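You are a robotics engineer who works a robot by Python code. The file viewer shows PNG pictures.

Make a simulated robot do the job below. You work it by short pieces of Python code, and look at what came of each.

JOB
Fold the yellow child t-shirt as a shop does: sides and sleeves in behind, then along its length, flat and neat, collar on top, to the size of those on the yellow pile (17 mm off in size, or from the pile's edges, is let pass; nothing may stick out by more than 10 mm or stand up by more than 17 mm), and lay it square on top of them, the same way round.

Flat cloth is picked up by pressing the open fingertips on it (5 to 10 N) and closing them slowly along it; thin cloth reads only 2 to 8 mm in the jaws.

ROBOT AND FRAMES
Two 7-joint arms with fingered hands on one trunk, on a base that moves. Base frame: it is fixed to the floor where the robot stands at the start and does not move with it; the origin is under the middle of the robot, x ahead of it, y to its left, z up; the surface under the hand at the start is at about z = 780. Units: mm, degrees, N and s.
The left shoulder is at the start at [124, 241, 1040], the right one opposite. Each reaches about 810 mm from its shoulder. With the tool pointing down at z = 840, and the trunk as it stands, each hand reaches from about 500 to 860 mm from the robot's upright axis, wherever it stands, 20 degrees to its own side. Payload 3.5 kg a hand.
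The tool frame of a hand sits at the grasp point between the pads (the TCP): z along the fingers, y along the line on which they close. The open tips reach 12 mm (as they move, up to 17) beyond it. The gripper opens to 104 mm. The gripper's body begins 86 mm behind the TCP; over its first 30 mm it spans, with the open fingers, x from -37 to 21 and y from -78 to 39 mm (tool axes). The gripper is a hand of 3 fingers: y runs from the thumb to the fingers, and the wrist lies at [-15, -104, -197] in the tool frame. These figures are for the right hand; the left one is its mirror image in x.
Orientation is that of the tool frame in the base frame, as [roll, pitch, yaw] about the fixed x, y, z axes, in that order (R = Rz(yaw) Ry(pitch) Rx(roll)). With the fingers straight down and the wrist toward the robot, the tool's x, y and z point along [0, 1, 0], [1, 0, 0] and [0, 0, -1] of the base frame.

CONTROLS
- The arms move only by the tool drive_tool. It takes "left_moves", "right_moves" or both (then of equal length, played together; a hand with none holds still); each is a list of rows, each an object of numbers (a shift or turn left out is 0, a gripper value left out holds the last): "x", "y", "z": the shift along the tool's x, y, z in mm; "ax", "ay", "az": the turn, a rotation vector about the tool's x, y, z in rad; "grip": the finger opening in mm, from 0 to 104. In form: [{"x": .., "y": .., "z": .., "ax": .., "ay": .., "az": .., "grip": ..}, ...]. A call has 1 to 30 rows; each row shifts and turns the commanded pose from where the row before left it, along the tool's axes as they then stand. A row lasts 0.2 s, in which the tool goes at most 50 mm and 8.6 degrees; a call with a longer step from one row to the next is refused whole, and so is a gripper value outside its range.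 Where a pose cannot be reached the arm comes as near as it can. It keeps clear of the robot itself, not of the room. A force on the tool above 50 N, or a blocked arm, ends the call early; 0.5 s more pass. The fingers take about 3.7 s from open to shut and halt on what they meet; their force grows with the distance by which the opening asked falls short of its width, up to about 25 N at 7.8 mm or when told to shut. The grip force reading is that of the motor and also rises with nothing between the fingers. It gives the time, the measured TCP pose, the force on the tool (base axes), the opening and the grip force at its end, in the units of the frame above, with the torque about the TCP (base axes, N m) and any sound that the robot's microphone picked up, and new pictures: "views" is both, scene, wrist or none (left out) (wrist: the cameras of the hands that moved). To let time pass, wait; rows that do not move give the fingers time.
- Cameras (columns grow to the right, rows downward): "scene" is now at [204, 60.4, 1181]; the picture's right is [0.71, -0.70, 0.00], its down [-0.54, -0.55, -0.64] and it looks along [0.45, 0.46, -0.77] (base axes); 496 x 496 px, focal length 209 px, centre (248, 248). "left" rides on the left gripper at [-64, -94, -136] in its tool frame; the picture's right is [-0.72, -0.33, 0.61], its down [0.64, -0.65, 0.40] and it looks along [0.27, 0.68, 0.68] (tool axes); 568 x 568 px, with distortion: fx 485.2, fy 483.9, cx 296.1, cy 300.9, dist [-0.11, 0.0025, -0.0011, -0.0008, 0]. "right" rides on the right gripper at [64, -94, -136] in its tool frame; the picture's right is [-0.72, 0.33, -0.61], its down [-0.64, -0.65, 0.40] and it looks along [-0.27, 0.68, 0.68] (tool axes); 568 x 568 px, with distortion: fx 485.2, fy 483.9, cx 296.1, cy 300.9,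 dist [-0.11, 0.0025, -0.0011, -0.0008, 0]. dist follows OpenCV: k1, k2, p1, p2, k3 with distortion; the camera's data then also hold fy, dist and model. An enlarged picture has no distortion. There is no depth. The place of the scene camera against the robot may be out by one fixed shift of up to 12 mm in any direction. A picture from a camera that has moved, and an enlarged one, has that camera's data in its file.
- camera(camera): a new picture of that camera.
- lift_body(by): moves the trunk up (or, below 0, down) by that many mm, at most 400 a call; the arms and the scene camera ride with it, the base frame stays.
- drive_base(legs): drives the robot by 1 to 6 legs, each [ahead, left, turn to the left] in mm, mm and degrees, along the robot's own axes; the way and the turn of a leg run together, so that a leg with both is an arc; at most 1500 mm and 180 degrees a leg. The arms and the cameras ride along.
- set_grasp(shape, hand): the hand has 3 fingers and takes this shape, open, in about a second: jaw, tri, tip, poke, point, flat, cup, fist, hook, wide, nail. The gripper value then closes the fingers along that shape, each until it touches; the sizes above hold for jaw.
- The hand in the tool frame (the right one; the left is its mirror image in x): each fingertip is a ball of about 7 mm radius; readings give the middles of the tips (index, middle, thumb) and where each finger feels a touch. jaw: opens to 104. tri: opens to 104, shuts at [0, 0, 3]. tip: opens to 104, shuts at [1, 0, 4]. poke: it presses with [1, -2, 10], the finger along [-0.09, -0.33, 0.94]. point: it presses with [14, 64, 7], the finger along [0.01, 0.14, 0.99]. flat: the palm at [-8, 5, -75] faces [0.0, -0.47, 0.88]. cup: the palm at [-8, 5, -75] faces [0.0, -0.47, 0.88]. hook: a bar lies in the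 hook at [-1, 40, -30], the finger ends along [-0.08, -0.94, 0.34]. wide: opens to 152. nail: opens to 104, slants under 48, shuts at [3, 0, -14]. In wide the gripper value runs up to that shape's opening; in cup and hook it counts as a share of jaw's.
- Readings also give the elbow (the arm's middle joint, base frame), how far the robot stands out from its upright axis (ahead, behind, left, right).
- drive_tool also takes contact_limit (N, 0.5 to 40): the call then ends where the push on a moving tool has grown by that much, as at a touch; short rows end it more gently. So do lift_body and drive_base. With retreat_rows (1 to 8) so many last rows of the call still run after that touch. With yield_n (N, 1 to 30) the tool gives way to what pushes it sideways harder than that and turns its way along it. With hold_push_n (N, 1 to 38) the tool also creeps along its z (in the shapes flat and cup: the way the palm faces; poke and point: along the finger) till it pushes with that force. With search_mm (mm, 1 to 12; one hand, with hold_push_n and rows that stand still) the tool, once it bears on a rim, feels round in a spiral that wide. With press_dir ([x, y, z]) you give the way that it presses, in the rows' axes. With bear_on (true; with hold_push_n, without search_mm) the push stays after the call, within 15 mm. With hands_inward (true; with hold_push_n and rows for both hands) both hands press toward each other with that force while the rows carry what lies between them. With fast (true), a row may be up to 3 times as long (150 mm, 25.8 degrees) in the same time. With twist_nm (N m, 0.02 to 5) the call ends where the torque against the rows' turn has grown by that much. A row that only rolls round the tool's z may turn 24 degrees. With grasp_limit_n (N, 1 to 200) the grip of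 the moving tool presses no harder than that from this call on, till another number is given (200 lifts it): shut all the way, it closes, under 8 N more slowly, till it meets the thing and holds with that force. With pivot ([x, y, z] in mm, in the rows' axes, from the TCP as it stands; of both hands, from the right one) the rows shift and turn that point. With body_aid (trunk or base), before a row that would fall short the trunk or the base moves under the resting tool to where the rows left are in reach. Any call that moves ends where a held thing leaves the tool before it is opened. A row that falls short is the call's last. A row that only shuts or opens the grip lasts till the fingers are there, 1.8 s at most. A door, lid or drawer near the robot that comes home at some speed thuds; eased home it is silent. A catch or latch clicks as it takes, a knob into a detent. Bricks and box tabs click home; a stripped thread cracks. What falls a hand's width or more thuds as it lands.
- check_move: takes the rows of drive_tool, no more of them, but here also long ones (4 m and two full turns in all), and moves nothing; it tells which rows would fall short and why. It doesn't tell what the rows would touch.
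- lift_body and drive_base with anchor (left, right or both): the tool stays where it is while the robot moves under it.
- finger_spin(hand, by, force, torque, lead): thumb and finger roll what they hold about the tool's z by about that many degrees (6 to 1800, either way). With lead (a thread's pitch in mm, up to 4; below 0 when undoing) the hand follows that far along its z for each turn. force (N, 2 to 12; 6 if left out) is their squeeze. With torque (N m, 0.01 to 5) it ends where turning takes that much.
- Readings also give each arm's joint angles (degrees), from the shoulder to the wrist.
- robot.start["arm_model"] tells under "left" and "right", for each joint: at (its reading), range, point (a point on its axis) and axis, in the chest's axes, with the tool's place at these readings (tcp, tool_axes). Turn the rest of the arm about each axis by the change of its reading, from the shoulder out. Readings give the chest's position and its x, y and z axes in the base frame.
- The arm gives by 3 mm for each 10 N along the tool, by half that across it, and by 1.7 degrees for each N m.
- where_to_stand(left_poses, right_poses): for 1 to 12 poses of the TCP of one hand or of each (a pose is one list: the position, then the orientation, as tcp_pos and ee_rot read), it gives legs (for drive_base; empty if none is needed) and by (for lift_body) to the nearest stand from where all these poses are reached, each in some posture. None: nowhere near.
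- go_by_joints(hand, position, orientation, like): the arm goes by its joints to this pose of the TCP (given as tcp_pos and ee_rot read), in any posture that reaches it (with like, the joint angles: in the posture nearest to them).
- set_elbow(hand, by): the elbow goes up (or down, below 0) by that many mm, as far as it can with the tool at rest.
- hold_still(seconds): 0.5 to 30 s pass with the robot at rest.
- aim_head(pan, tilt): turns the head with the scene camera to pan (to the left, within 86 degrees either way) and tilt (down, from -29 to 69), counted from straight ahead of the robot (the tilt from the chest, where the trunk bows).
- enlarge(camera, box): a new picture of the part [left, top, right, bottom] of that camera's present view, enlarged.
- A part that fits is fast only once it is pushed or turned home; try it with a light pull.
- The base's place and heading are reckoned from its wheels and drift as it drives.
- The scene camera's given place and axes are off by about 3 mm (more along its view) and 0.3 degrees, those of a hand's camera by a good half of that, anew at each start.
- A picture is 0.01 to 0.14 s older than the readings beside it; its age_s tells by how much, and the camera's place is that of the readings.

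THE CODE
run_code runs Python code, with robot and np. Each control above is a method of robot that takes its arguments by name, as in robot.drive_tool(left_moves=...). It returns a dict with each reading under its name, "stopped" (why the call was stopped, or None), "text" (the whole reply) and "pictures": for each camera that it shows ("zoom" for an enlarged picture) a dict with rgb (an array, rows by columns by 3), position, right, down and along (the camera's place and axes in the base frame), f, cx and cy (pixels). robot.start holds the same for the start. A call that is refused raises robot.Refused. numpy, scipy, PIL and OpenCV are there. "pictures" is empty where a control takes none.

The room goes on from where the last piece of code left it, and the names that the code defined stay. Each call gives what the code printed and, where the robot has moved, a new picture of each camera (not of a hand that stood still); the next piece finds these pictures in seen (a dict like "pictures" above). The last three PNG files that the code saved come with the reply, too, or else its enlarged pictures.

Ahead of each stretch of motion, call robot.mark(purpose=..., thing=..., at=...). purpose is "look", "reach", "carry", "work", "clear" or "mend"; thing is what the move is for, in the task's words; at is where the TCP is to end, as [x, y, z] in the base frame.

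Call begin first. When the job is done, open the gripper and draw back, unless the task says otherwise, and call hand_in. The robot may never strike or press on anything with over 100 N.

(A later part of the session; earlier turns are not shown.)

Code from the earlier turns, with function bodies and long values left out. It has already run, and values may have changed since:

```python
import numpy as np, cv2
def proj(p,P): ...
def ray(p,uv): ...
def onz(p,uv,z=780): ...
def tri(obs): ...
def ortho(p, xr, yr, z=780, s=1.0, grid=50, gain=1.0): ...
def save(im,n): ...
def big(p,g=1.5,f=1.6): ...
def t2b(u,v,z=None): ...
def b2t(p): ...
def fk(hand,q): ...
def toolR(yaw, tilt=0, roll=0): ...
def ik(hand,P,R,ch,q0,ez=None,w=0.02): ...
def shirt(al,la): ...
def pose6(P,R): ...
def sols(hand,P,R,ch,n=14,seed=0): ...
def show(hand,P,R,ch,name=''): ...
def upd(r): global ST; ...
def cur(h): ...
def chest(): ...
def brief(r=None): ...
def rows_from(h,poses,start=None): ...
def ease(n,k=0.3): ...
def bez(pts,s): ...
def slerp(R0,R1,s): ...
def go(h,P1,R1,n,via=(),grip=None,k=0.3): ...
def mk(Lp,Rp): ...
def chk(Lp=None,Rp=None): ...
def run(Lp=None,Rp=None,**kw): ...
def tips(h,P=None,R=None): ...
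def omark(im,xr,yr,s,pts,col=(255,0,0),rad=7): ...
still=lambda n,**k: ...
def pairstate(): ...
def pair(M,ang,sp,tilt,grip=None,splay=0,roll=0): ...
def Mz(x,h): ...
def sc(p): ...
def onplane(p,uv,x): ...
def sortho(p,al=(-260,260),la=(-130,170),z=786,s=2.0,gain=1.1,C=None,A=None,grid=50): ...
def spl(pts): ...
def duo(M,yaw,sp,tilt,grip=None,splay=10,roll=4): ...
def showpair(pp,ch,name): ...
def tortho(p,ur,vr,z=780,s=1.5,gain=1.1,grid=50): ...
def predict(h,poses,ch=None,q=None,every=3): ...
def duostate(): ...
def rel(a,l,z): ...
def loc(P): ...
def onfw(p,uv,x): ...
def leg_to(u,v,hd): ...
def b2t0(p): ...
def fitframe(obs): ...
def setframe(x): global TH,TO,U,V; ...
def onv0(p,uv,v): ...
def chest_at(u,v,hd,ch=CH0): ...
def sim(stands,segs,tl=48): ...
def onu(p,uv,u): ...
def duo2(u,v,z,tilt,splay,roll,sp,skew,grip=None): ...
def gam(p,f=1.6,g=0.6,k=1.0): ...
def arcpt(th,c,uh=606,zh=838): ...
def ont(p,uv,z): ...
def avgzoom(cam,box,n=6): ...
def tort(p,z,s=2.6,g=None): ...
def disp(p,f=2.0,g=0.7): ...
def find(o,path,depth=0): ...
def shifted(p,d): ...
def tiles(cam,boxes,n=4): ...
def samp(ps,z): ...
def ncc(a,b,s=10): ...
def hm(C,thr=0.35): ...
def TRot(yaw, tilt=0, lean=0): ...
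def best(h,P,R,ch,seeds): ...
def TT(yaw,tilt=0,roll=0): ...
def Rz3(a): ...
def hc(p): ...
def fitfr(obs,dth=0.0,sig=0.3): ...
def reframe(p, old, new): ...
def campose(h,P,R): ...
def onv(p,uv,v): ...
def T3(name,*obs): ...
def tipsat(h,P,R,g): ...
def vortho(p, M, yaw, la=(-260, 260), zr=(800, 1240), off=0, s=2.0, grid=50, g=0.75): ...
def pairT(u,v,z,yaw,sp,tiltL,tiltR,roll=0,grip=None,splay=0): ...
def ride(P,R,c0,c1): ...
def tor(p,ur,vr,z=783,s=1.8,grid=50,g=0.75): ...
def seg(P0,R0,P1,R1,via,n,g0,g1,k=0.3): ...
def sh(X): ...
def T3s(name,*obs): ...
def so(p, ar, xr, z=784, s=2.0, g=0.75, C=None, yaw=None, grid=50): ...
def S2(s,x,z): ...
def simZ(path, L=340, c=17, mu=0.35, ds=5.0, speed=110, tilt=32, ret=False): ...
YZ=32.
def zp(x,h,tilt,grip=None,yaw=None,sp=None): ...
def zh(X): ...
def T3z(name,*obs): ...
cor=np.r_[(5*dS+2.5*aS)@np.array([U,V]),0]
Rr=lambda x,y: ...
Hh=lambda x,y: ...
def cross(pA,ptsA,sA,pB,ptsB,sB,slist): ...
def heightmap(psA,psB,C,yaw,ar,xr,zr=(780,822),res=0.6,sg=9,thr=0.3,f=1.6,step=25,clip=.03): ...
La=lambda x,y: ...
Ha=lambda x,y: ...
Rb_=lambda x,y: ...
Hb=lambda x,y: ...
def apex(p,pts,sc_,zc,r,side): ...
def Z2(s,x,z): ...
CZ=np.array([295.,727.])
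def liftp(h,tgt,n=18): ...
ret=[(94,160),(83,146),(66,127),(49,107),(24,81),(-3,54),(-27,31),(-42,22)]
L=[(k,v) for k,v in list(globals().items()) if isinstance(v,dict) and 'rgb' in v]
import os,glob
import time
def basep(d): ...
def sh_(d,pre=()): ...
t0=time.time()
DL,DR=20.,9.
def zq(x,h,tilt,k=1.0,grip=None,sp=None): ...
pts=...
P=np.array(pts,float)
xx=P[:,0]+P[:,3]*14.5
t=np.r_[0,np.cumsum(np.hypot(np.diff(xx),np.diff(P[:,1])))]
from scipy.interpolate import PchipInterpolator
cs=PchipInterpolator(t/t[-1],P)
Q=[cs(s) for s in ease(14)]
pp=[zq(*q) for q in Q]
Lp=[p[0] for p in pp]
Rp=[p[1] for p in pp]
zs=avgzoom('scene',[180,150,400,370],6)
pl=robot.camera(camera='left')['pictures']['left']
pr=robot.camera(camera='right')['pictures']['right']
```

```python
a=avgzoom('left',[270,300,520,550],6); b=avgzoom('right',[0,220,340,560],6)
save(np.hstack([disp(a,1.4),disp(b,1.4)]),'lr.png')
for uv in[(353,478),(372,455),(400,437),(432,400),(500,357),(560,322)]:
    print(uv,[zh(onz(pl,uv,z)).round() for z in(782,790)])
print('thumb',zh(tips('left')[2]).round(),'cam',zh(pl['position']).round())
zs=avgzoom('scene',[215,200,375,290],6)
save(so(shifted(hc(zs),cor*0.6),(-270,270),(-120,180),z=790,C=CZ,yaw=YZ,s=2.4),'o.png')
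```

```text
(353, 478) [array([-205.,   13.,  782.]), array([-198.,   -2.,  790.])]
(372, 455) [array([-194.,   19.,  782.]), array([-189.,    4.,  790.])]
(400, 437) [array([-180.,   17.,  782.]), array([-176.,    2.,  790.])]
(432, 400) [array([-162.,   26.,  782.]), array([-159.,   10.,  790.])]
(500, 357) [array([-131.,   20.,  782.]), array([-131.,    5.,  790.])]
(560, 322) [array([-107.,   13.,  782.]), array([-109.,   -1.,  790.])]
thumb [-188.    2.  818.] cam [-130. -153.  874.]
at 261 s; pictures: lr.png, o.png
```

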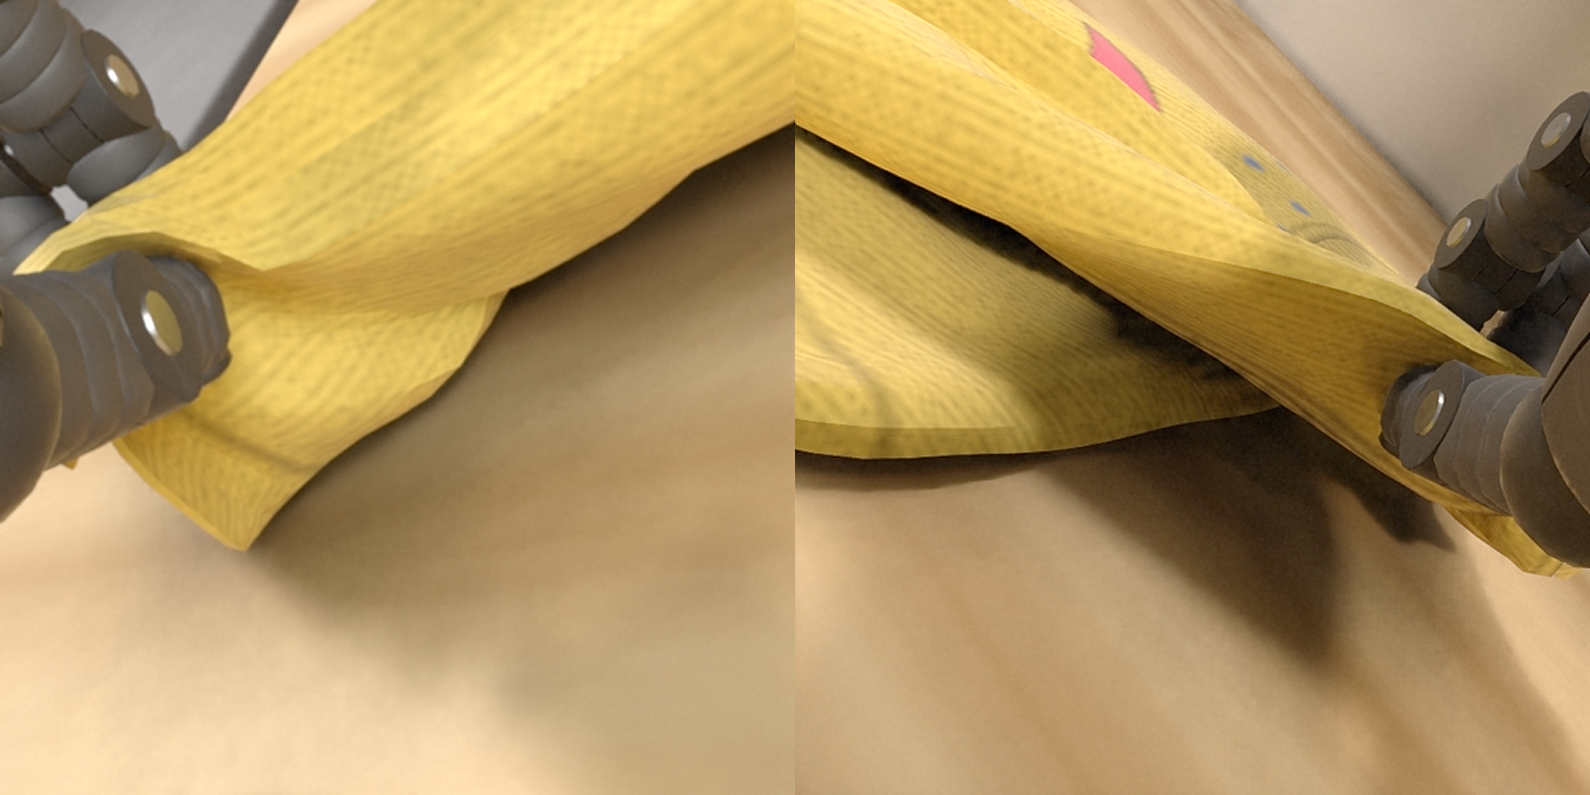

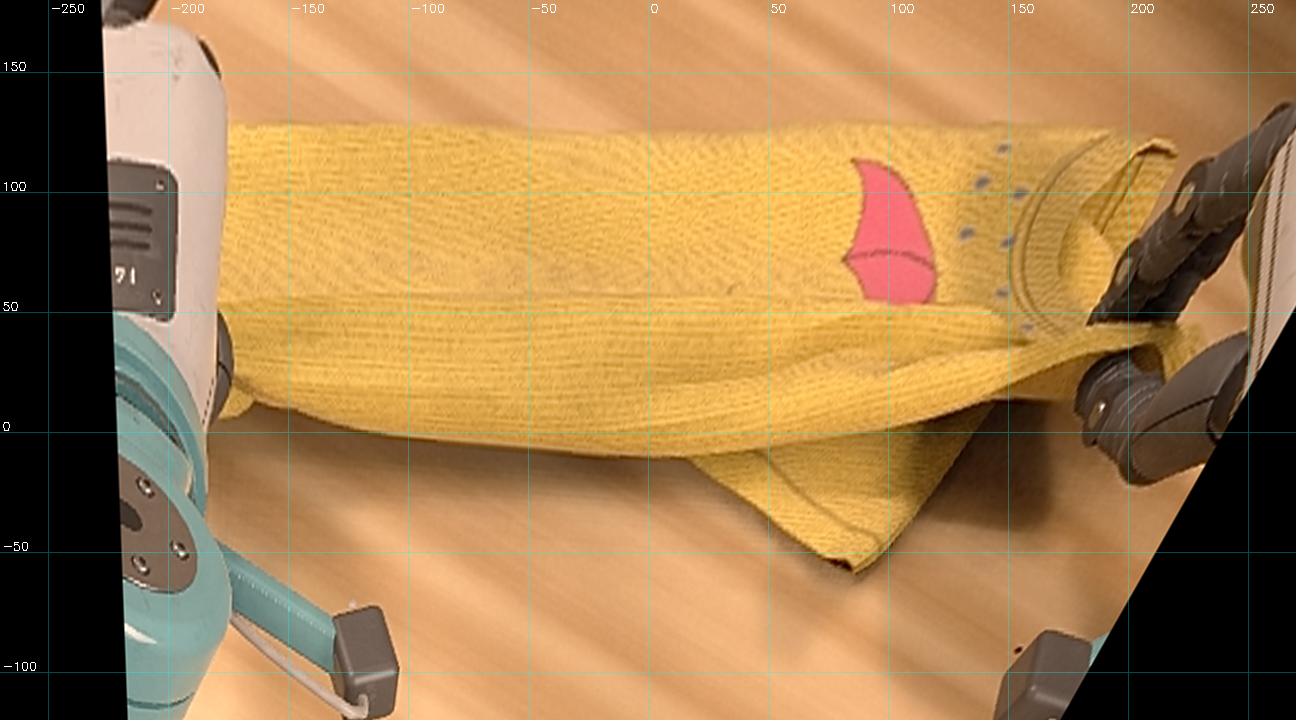

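```python
b=avgzoom('right',[90,210,270,390],8); zc=avgzoom('scene',[296,205,372,281],8)
save(np.hstack([disp(b,1.4),disp(zc,1.6)]),'lr.png'); print(b['rgb'].shape,zc['rgb'].shape)
```

```text
Traceback (most recent call last):
  File "code156", line 3, in <module>
    save(np.hstack([disp(b,1.4),disp(zc,1.6)]),'lr.png'); print(b['rgb'].shape,zc['rgb'].shape)
         ~~~~~~~~~^^^^^^^^^^^^^^^^^^^^^^^^^^^^
ValueError: all the input array dimensions except for the concatenation axis must match exactly, but along dimension 0, the array at index 0 has size 795 and the array at index 1 has size 794
at 261 s; pictures: 855_zoom.png, 856_zoom.png, 857_zoom.png
```

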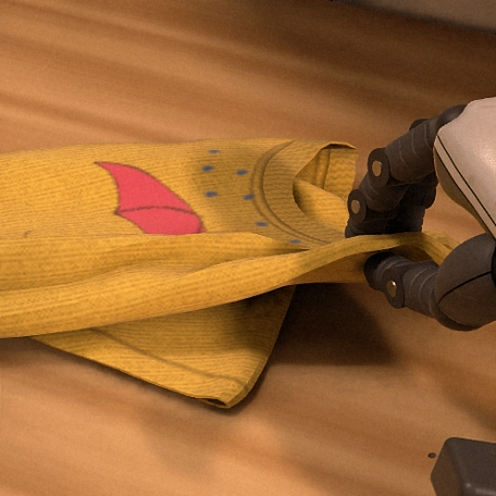

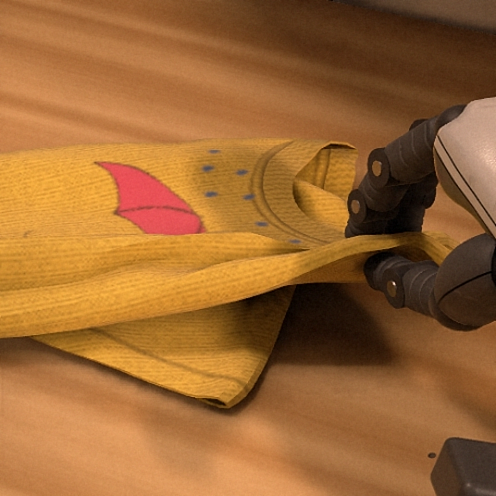

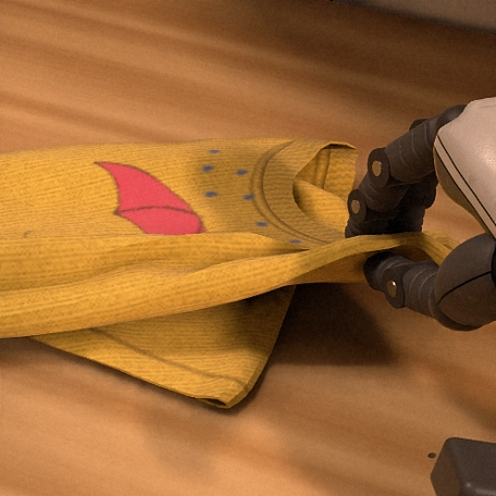

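```python
save(disp(b,1.6),'b.png'); save(disp(zc,2.0),'c.png')
```

```text
at 261 s; pictures: b.png, c.png
```

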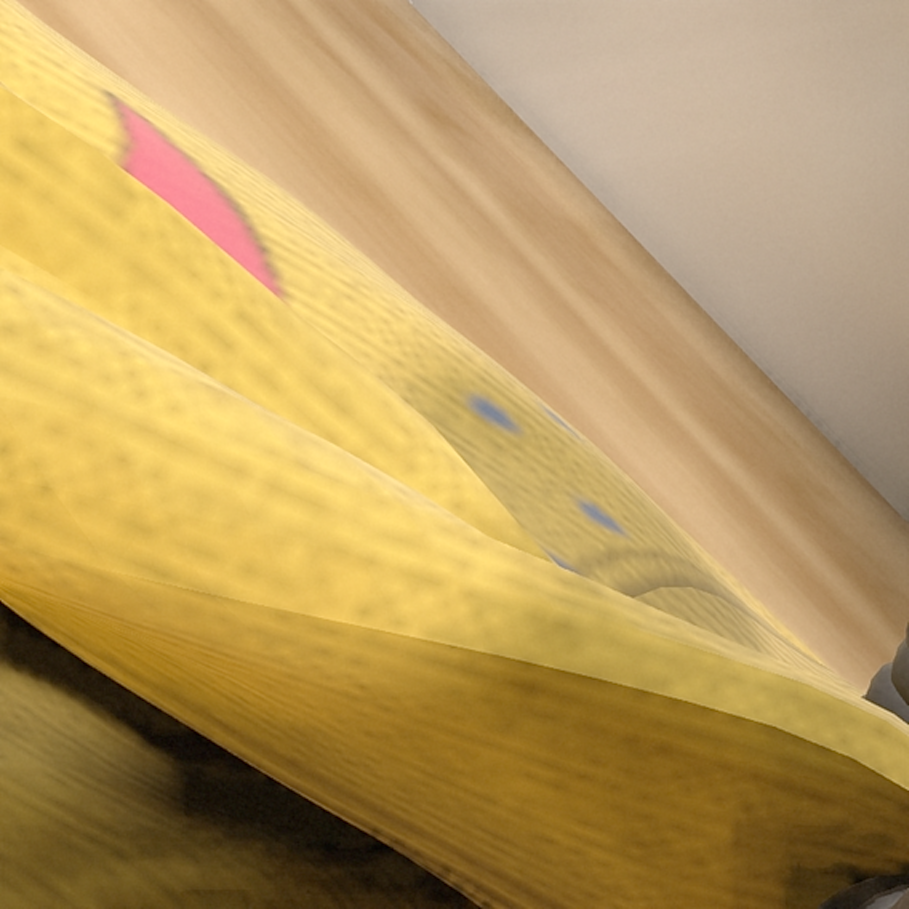

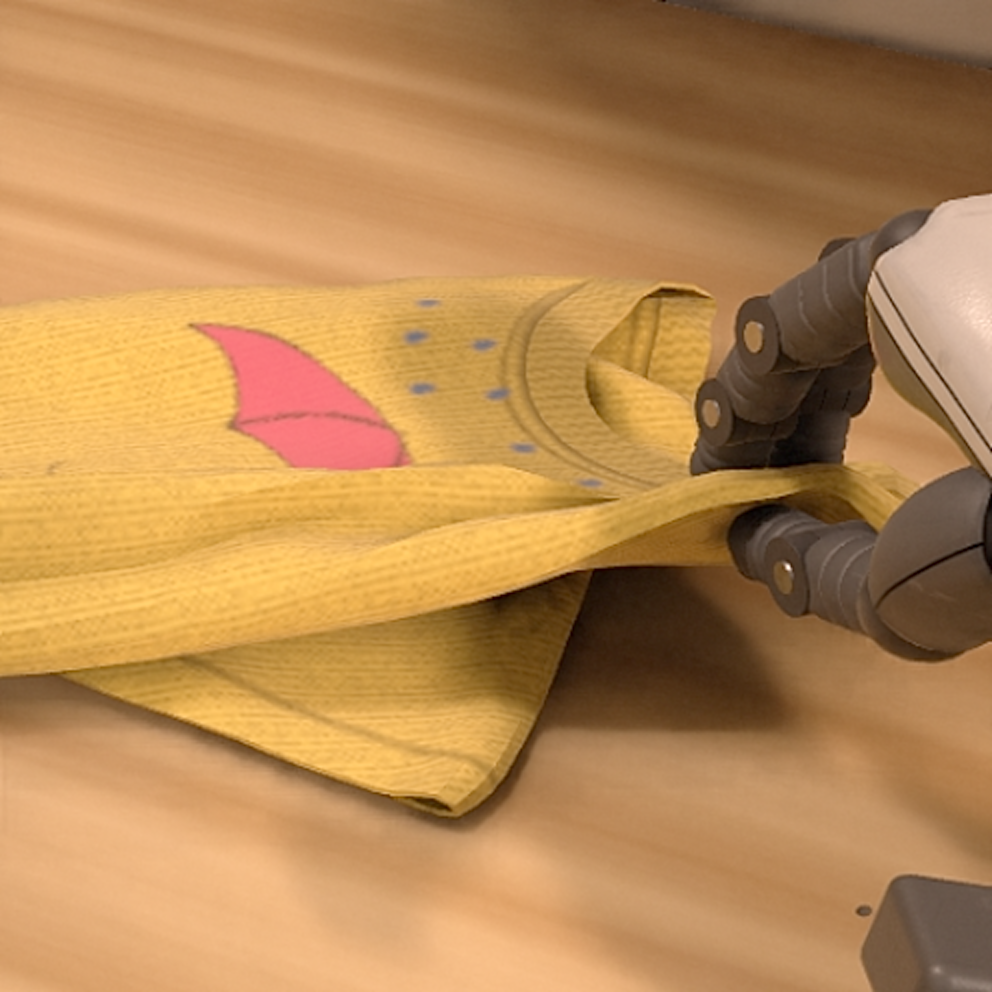

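```python
for k in(0,1):
    H=shifted(hc(zc),cor*k); print('cor',k)
    T3z('umb far tip',(b,(110,95),1.6),(H,(193,325),2.0))
    T3z('drop A',(b,(493,412),1.6),(H,(416,336),2.0))
    T3z('drop B',(b,(601,516),1.6),(H,(485,344),2.0))
    T3z('drop far',(b,(556,419),1.6),(H,(428,302),2.0))
    T3z('thumb pin',(pr,(268,406),1.0),(H,(785,574),2.0))
    T3z('index pin',(pr,(283,322),1.0),(H,(710,412),2.0))
    for uv in[(100,295),(300,286),(450,277),(600,281),(700,288)]: print(uv,[zh(onz(H,np.array(uv)/2,z)).round() for z in(795,803,810)])
```

```text
cor 0
umb far tip s,x,z [ 76.5  93.2 803.5] [1.3 1.3]
drop A s,x,z [125.3  78.3 807.4] [1. 1.]
drop B s,x,z [140.   73.2 807.7] [0.8 0.8]
drop far s,x,z [132.6  90.6 808.1] [0.6 0.6]
thumb pin s,x,z [150.6 -38.5 829.5] [0.3 0.3]
index pin s,x,z [147.4  -3.1 844. ] [0.8 0.8]
(100, 295) [array([ 61., 118., 795.]), array([ 57., 107., 803.]), array([ 53.,  97., 810.])]
(300, 286) [array([113., 118., 795.]), array([107., 106., 803.]), array([102.,  96., 810.])]
(450, 277) [array([152., 118., 795.]), array([145., 107., 803.]), array([140.,  97., 810.])]
(600, 281) [array([189., 113., 795.]), array([182., 102., 803.]), array([175.,  92., 810.])]
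(700, 288) [array([213., 108., 795.]), array([205.,  97., 803.]), array([198.,  88., 810.])]
cor 1
umb far tip s,x,z [ 77.5  94.3 804.5] [0.3 0.3]
drop A s,x,z [126.6  81.  807.7] [0.4 0.4]
drop B s,x,z [141.6  76.5 807.7] [0.5 0.5]
drop far s,x,z [134.   93.4 808.3] [0.7 0.7]
thumb pin s,x,z [154.  -32.6 827.8] [0.7 0.7]
index pin s,x,z [149.7   1.3 843.7] [0.2 0.2]
(100, 295) [array([ 65., 122., 795.]), array([ 60., 111., 803.]), array([ 56., 101., 810.])]
(300, 286) [array([116., 122., 795.]), array([110., 111., 803.]), array([105., 101., 810.])]
(450, 277) [array([155., 123., 795.]), array([149., 112., 803.]), array([143., 102., 810.])]
(600, 281) [array([192., 118., 795.]), array([185., 107., 803.]), array([179.,  97., 810.])]
(700, 288) [array([216., 113., 795.]), array([208., 102., 803.]), array([201.,  92., 810.])]
at 261 s; pictures: none, as the robot has not moved
```

```python
def zlr(xl,xr,h,tilt,grip=None,sp=None):
    return zp((xl+xr)/2,h,tilt,grip=grip,yaw=YZ-np.degrees((xl-xr)/354),sp=sp)
a0=np.array([5.,-6.,42,37.2,354.5]); a1=np.array([-29.,-47.,32,38,356.5])
pp=[]
for s in ease(7):
    q=a0+(a1-a0)*s; pp.append(zlr(*q[:4],sp=q[4]))
Lp=[p[0] for p in pp]; Rp=[p[1] for p in pp]
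chk(Lp,Rp)
r=run(Lp,Rp)
print(zh(cur('left')[0]),zh(cur('right')[0]))
zs=avgzoom('scene',[215,200,385,300],6)
save(so(shifted(hc(zs),cor),(-270,270),(-120,180),z=800,C=CZ,yaw=YZ,s=2.4),'o.png')
pl=robot.camera(camera='left')['pictures']['left']; pr=robot.camera(camera='right')['pictures']['right']
save(np.hstack([gam(pl,1.3),gam(pr,1.3)]),'lr.png')
```

```text
left_moves max step 6.4 mm 0.6 deg
right_moves max step 7.7 mm 0.4 deg
every row is in reach
left fingertips at the last pose, as now bent (base frame): [[546.0, 569.0, 815.0], [535.0, 581.0, 816.0], [532.0, 564.0, 809.0]]
right fingertips at the last pose, as now bent (base frame): [[752.0, 294.0, 816.0], [763.0, 281.0, 816.0], [745.0, 281.0, 807.0]]
t 262.7 stopped None chest [138.3, 216.1, 1031.7] base [35.7, 167.8, 26.8]
  left [534.5, 567.8, 812.3] [142.0, -0.1, 126.8] F [-0.2, -0.1, 0.4] gap 6.6 gf 15.1 q [ 116.   26. -124.  120.   10.  -94.  122.] elb [-104. 1011.] 1047.0
  right [748.5, 282.8, 812.0] [141.9, 0.1, 127.0] F [0.4, 0.1, -0.6] gap 8.6 gf 14.9 q [ 80.  56. -79. 111.  -3. -44.  83.] elb [ 66. 193.] 942.0
[-190.2  -28.9  812.3] [165.7 -47.6 812. ]
at 263 s; pictures: scene, right, left, o.png, lr.png
```

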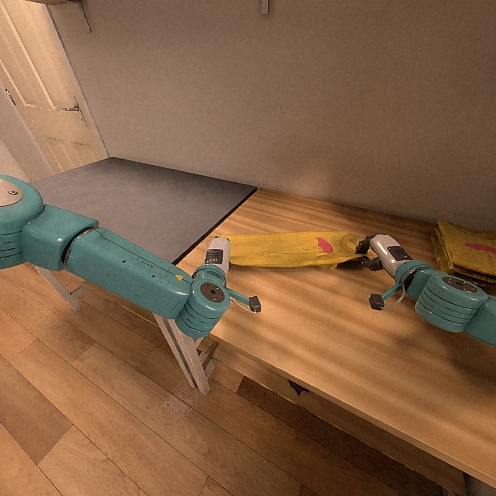

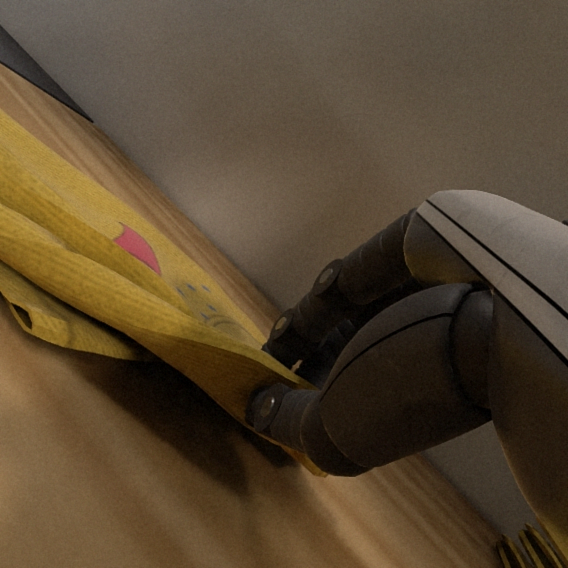

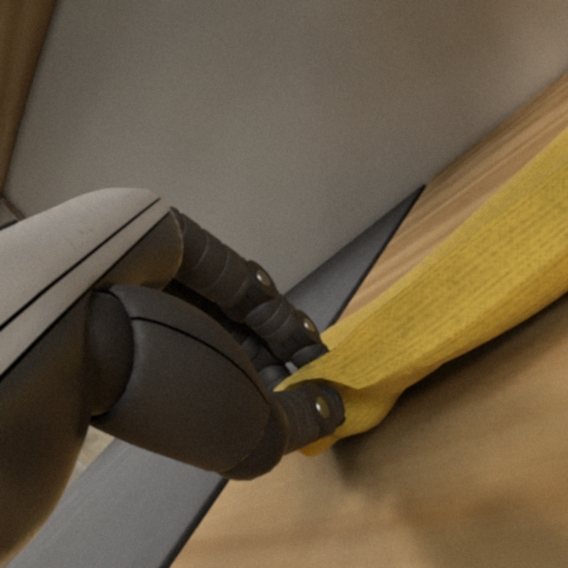

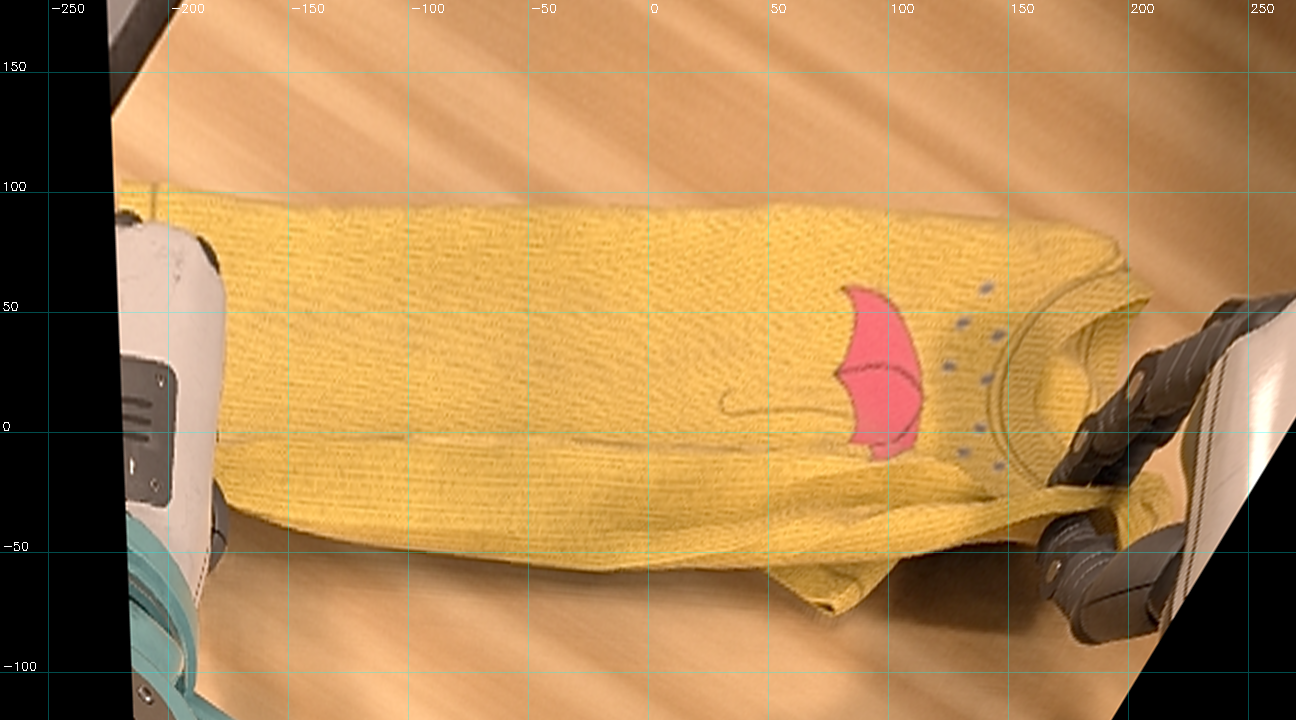

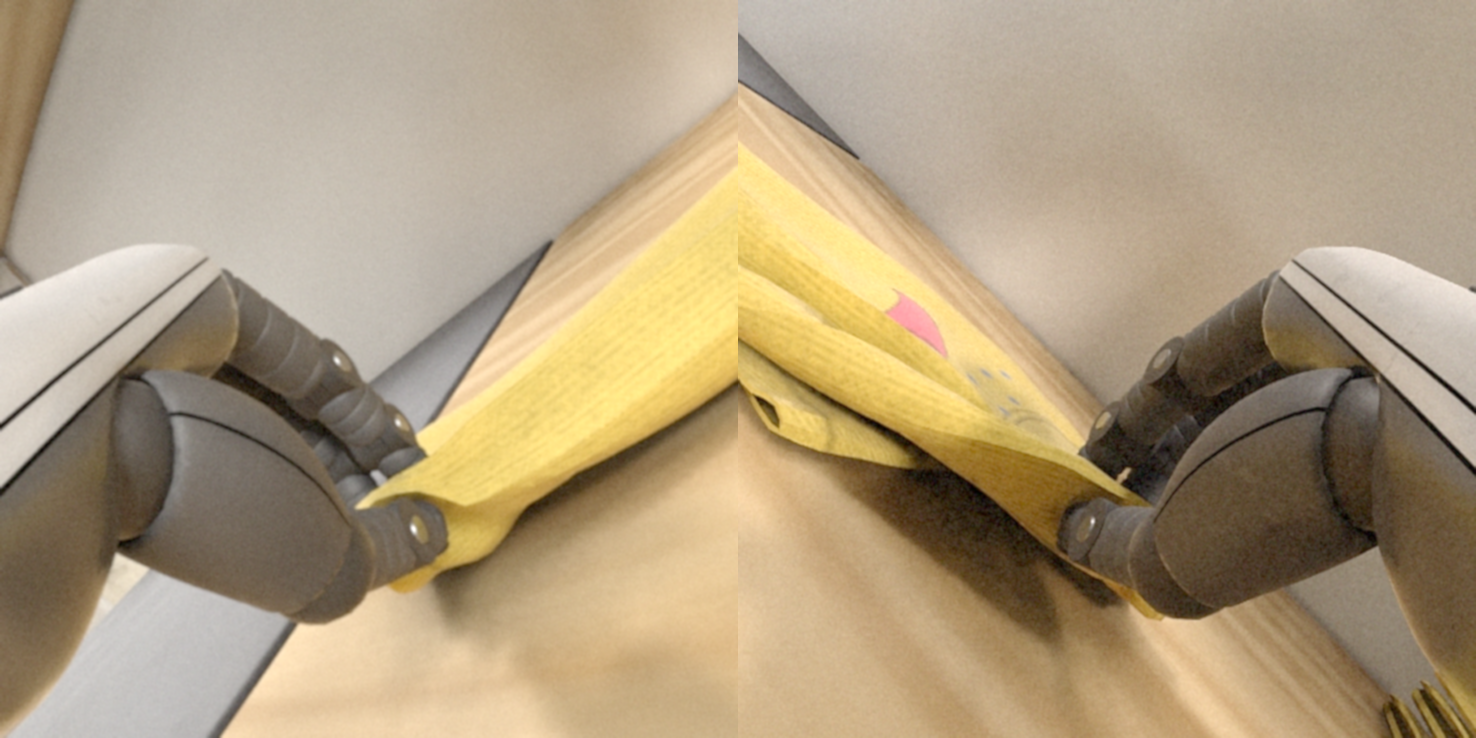

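```python
b=avgzoom('right',[0,100,340,440],8); a=avgzoom('left',[270,120,568,418],8); zc=avgzoom('scene',[270,210,380,290],8)
save(disp(b,1.6),'b.png'); save(disp(a,1.6),'a.png'); save(disp(zc,2.4),'c.png')
```

```text
at 263 s; pictures: b.png, a.png, c.png
```

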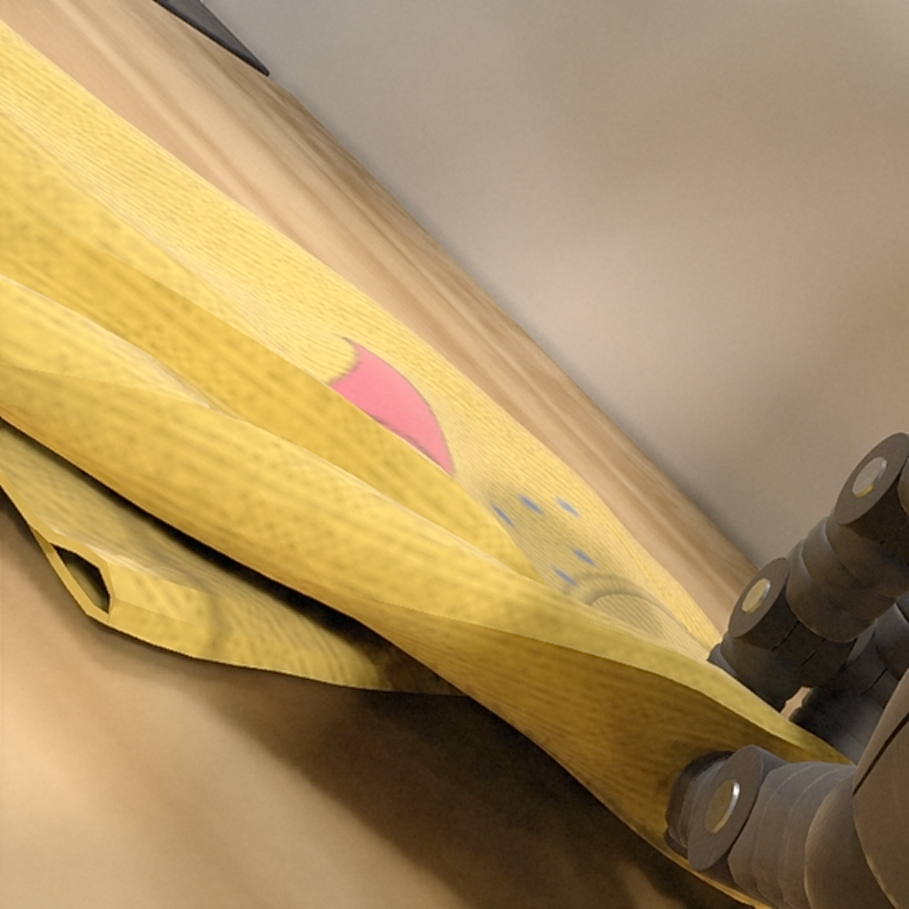

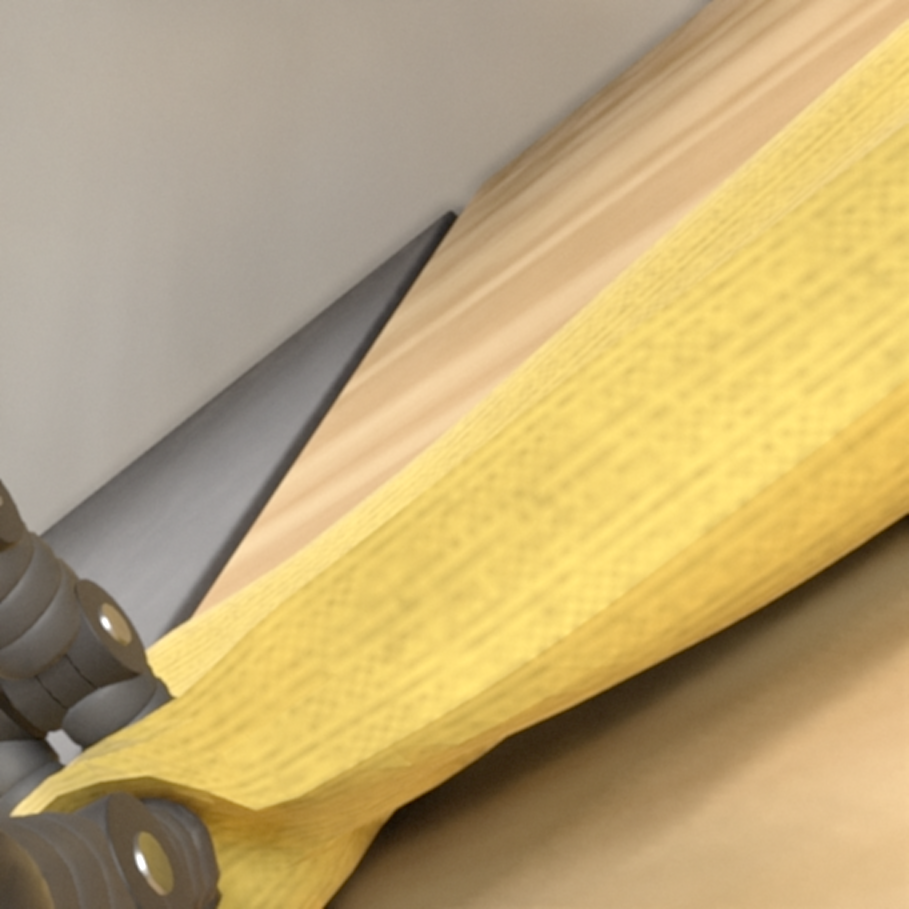

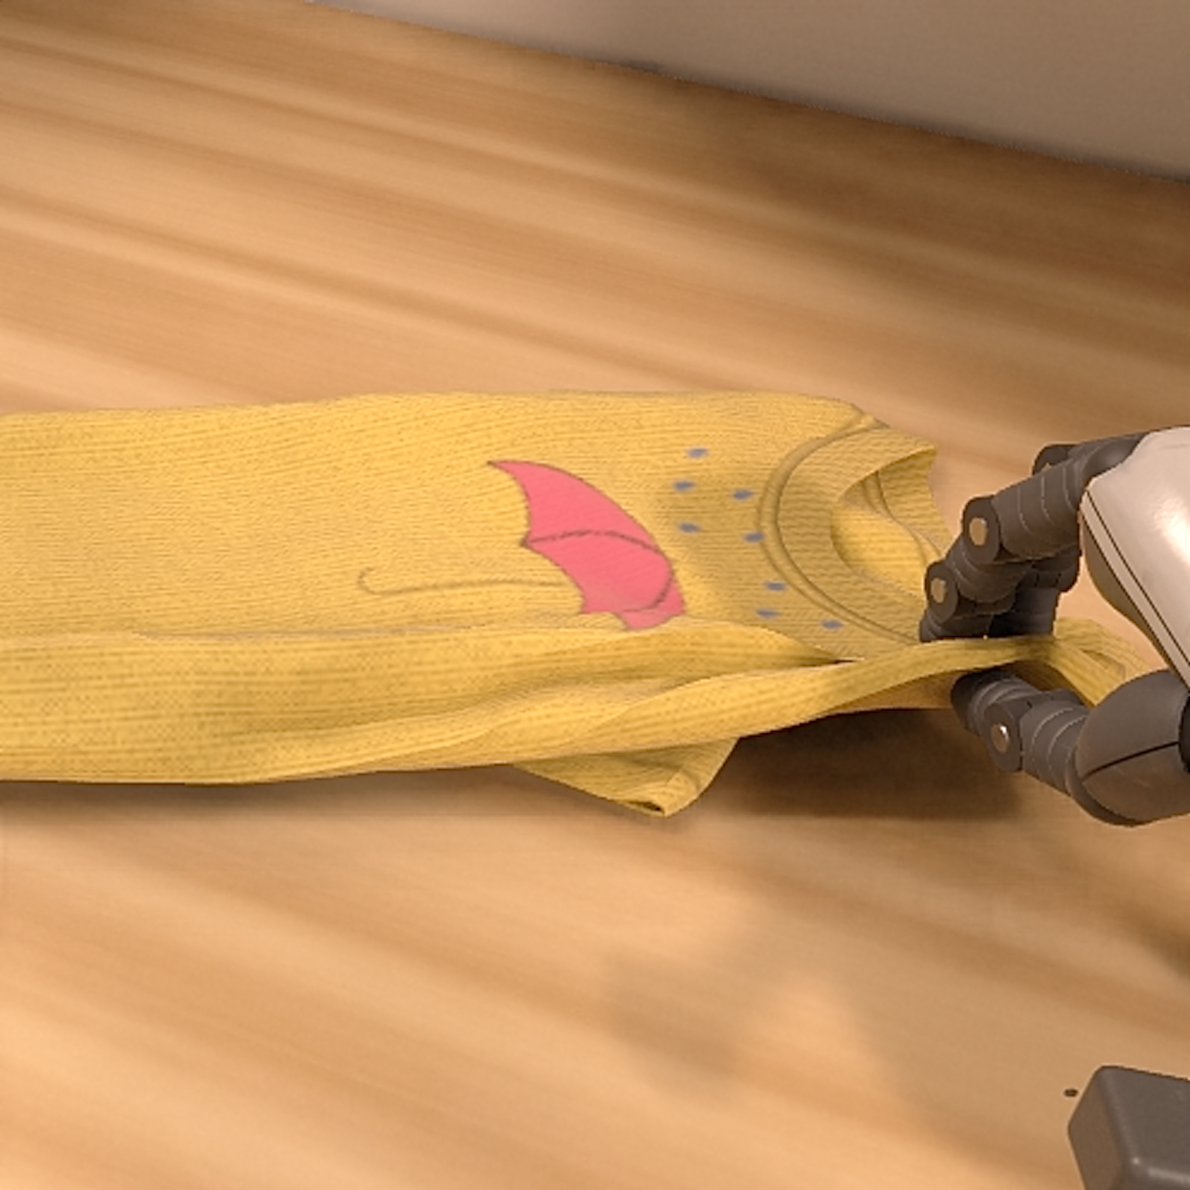

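```python
H=shifted(hc(zc),cor); HS=shifted(hc(zs),cor)
T3z('umb far tip',(b,(344,337),1.6),(H,(490,462),2.4))
T3z('drop A',(b,(531,503),1.6),(H,(683,486),2.4))
T3z('drop far',(b,(567,506),1.6),(H,(697,453),2.4))
T3z('drop B',(b,(582,556),1.6),(H,(743,494),2.4))
T3z('drop C',(b,(564,577),1.6),(H,(754,538),2.4))
T3z('sleeve tip',(b,(105,620),1.6),(H,(666,814),2.4))
print('far ridge crest',cross(b,[(0,100),(100,200),(200,285),(330,385),(440,468),(500,530)],1.6,H,[(0,634),(200,634),(400,627),(560,618),(680,616),(760,628)],2.4,[0,30,60,90,110]))
print('near ridge crest',cross(b,[(0,275),(200,398),(400,500),(540,580),(700,660)],1.6,H,[(300,775),(440,735),(600,693),(760,674),(900,650)],2.4,[70,90,110,130]))
print('near lower edge',cross(b,[(0,415),(150,513),(350,615),(470,697)],1.6,H,[(0,779),(240,782),(500,764),(740,738),(860,712)],2.4,[60,80,100,120]))
print('far silhouette',cross(b,[(0,20),(200,175),(400,322),(570,470),(715,630)],1.6,H,[(0,415),(240,403),(480,392),(700,393),(830,400)],2.4,[0,40,80,120,150]))
# left camera against head ortho values
for uv in[(180,695),(400,510),(600,355),(909,120)]: print('crest L',[zh(onz(a,np.array(uv)/1.6,z)).round() for z in(805,815,825)])
for uv in[(385,820),(600,690),(909,512)]: print('low L',[zh(onz(a,np.array(uv)/1.6,z)).round() for z in(783,790,800)])
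for uv in[(190,622),(400,468),(600,295),(909,18)]: print('far L',[zh(onz(a,np.array(uv)/1.6,z)).round() for z in(795,800,805)])
```

```text
umb far tip s,x,z [ 81.2  59.7 799.7] [0.3 0.3]
drop A s,x,z [129.7  42.5 801.7] [0.1 0.1]
drop far s,x,z [137.7  54.3 803.5] [0.4 0.4]
drop B s,x,z [144.3  37.7 801.3] [0.6 0.6]
drop C s,x,z [140.7  20.7 800. ] [0.3 0.3]
sleeve tip s,x,z [ 87.5 -62.5 785. ] [0.3 0.3]
far ridge crest [(0, np.float64(-20.6), np.float64(813.7)), (30, np.float64(-21.6), np.float64(813.8)), (60, np.float64(-18.3), np.float64(810.8)), (90, np.float64(-20.4), np.float64(811.7)), (110, np.float64(-26.7), np.float64(813.5))]
near ridge crest [(70, np.float64(-40.7), np.float64(804.3)), (90, np.float64(-41.8), np.float64(808.2)), (110, np.float64(-44.9), np.float64(813.1)), (130, np.float64(-45.4), np.float64(816.8))]
near lower edge [(60, np.float64(-48.0), np.float64(791.2)), (80, np.float64(-47.3), np.float64(791.8)), (100, np.float64(-49.8), np.float64(796.2)), (120, np.float64(-48.5), np.float64(797.6))]
far silhouette [(0, np.float64(97.2), np.float64(797.2)), (40, np.float64(93.9), np.float64(799.5)), (80, np.float64(88.5), np.float64(803.3)), (120, np.float64(84.6), np.float64(803.9)), (150, np.float64(84.4), np.float64(801.8))]
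crest L [array([-189.,   34.,  805.]), array([-179.,   -6.,  815.]), array([-170.,  -46.,  825.])]
crest L [array([-142.,   32.,  805.]), array([-140.,   -8.,  815.]), array([-139.,  -47.,  825.])]
crest L [array([-105.,   25.,  805.]), array([-110.,  -14.,  815.]), array([-115.,  -52.,  825.])]
crest L [array([-57.,  13., 805.]), array([-71., -23., 815.]), array([-85., -59., 825.])]
low L [array([-170.,   -7.,  783.]), array([-167.,  -24.,  790.]), array([-163.,  -47.,  800.])]
low L [array([-137.,  -17.,  783.]), array([-137.,  -33.,  790.]), array([-136.,  -55.,  800.])]
low L [array([-99., -30., 783.]), array([-102.,  -45.,  790.]), array([-107.,  -65.,  800.])]
far L [array([-196.,  119.,  795.]), array([-191.,   96.,  800.]), array([-187.,   73.,  805.])]
far L [array([-138.,   98.,  795.]), array([-138.,   76.,  800.]), array([-137.,   55.,  805.])]
far L [array([-87.,  98., 795.]), array([-90.,  77., 800.]), array([-94.,  55., 805.])]
far L [array([-11., 105., 795.]), array([-21.,  83., 800.]), array([-30.,  60., 805.])]
at 263 s; pictures: none, as the robot has not moved
```

```python
a0=np.array([-29.,-47.,32,38,356.5]); a1=np.array([-45.,-66.,22.5,40,358])
pp=[]
for s in ease(5):
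    q=a0+(a1-a0)*np.array([s,s,s**1.5,s,s]); pp.append(zlr(*q[:4],sp=q[4]))
Lp=[p[0] for p in pp]; Rp=[p[1] for p in pp]
chk(Lp,Rp)
predict('left',Lp,every=5); predict('right',Rp,every=5)
print('cam z',campose('left',*Lp[-1][:2])['position'][2])
r=run(Lp,Rp)
print(zh(cur('left')[0]),zh(cur('right')[0]))
zs=avgzoom('scene',[205,200,390,310],6)
save(so(shifted(hc(zs),cor),(-270,270),(-140,160),z=800,C=CZ,yaw=YZ,s=2.4),'o.png')
pl=robot.camera(camera='left')['pictures']['left']; pr=robot.camera(camera='right')['pictures']['right']
save(np.hstack([gam(pl,1.3),gam(pr,1.3)]),'lr.png')
```

```text
left_moves max step 5.0 mm 0.5 deg
right_moves max step 5.6 mm 0.5 deg
every row is in reach
left fingertips at the last pose, as now bent (base frame): [[534.0, 559.0, 806.0], [522.0, 572.0, 806.0], [520.0, 555.0, 799.0]]
right fingertips at the last pose, as now bent (base frame): [[739.0, 281.0, 806.0], [749.0, 268.0, 807.0], [731.0, 268.0, 798.0]]
  left 4 [ 113.   25. -126.  122.    6.  -99.  125.] err 0 elb [-100. 1006.] 1035
  right 4 [ 76.  59. -78. 114. -11. -45.  88.] err 0 elb [ 54. 181.] 934
cam z 846.2600089536463
t 264.3 stopped None chest [138.3, 216.1, 1031.7] base [35.7, 167.8, 26.8]
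  left [521.8, 558.1, 802.2] [140.1, 0.0, 126.8] F [-0.6, -0.1, 0.9] gap 6.6 gf 15.0 q [ 113.   25. -125.  122.    6.  -99.  124.] elb [-100. 1007.] 1033.0
  right [735.5, 270.5, 802.3] [140.2, 0.1, 126.6] F [0.3, 0.3, -0.3] gap 8.6 gf 15.4 q [ 76.  58. -78. 114. -10. -45.  87.] elb [ 54. 182.] 934.0
[-190.9  -44.9  802.2] [166.8 -65.5 802.3]
at 264 s; pictures: scene, right, left, o.png, lr.png
```

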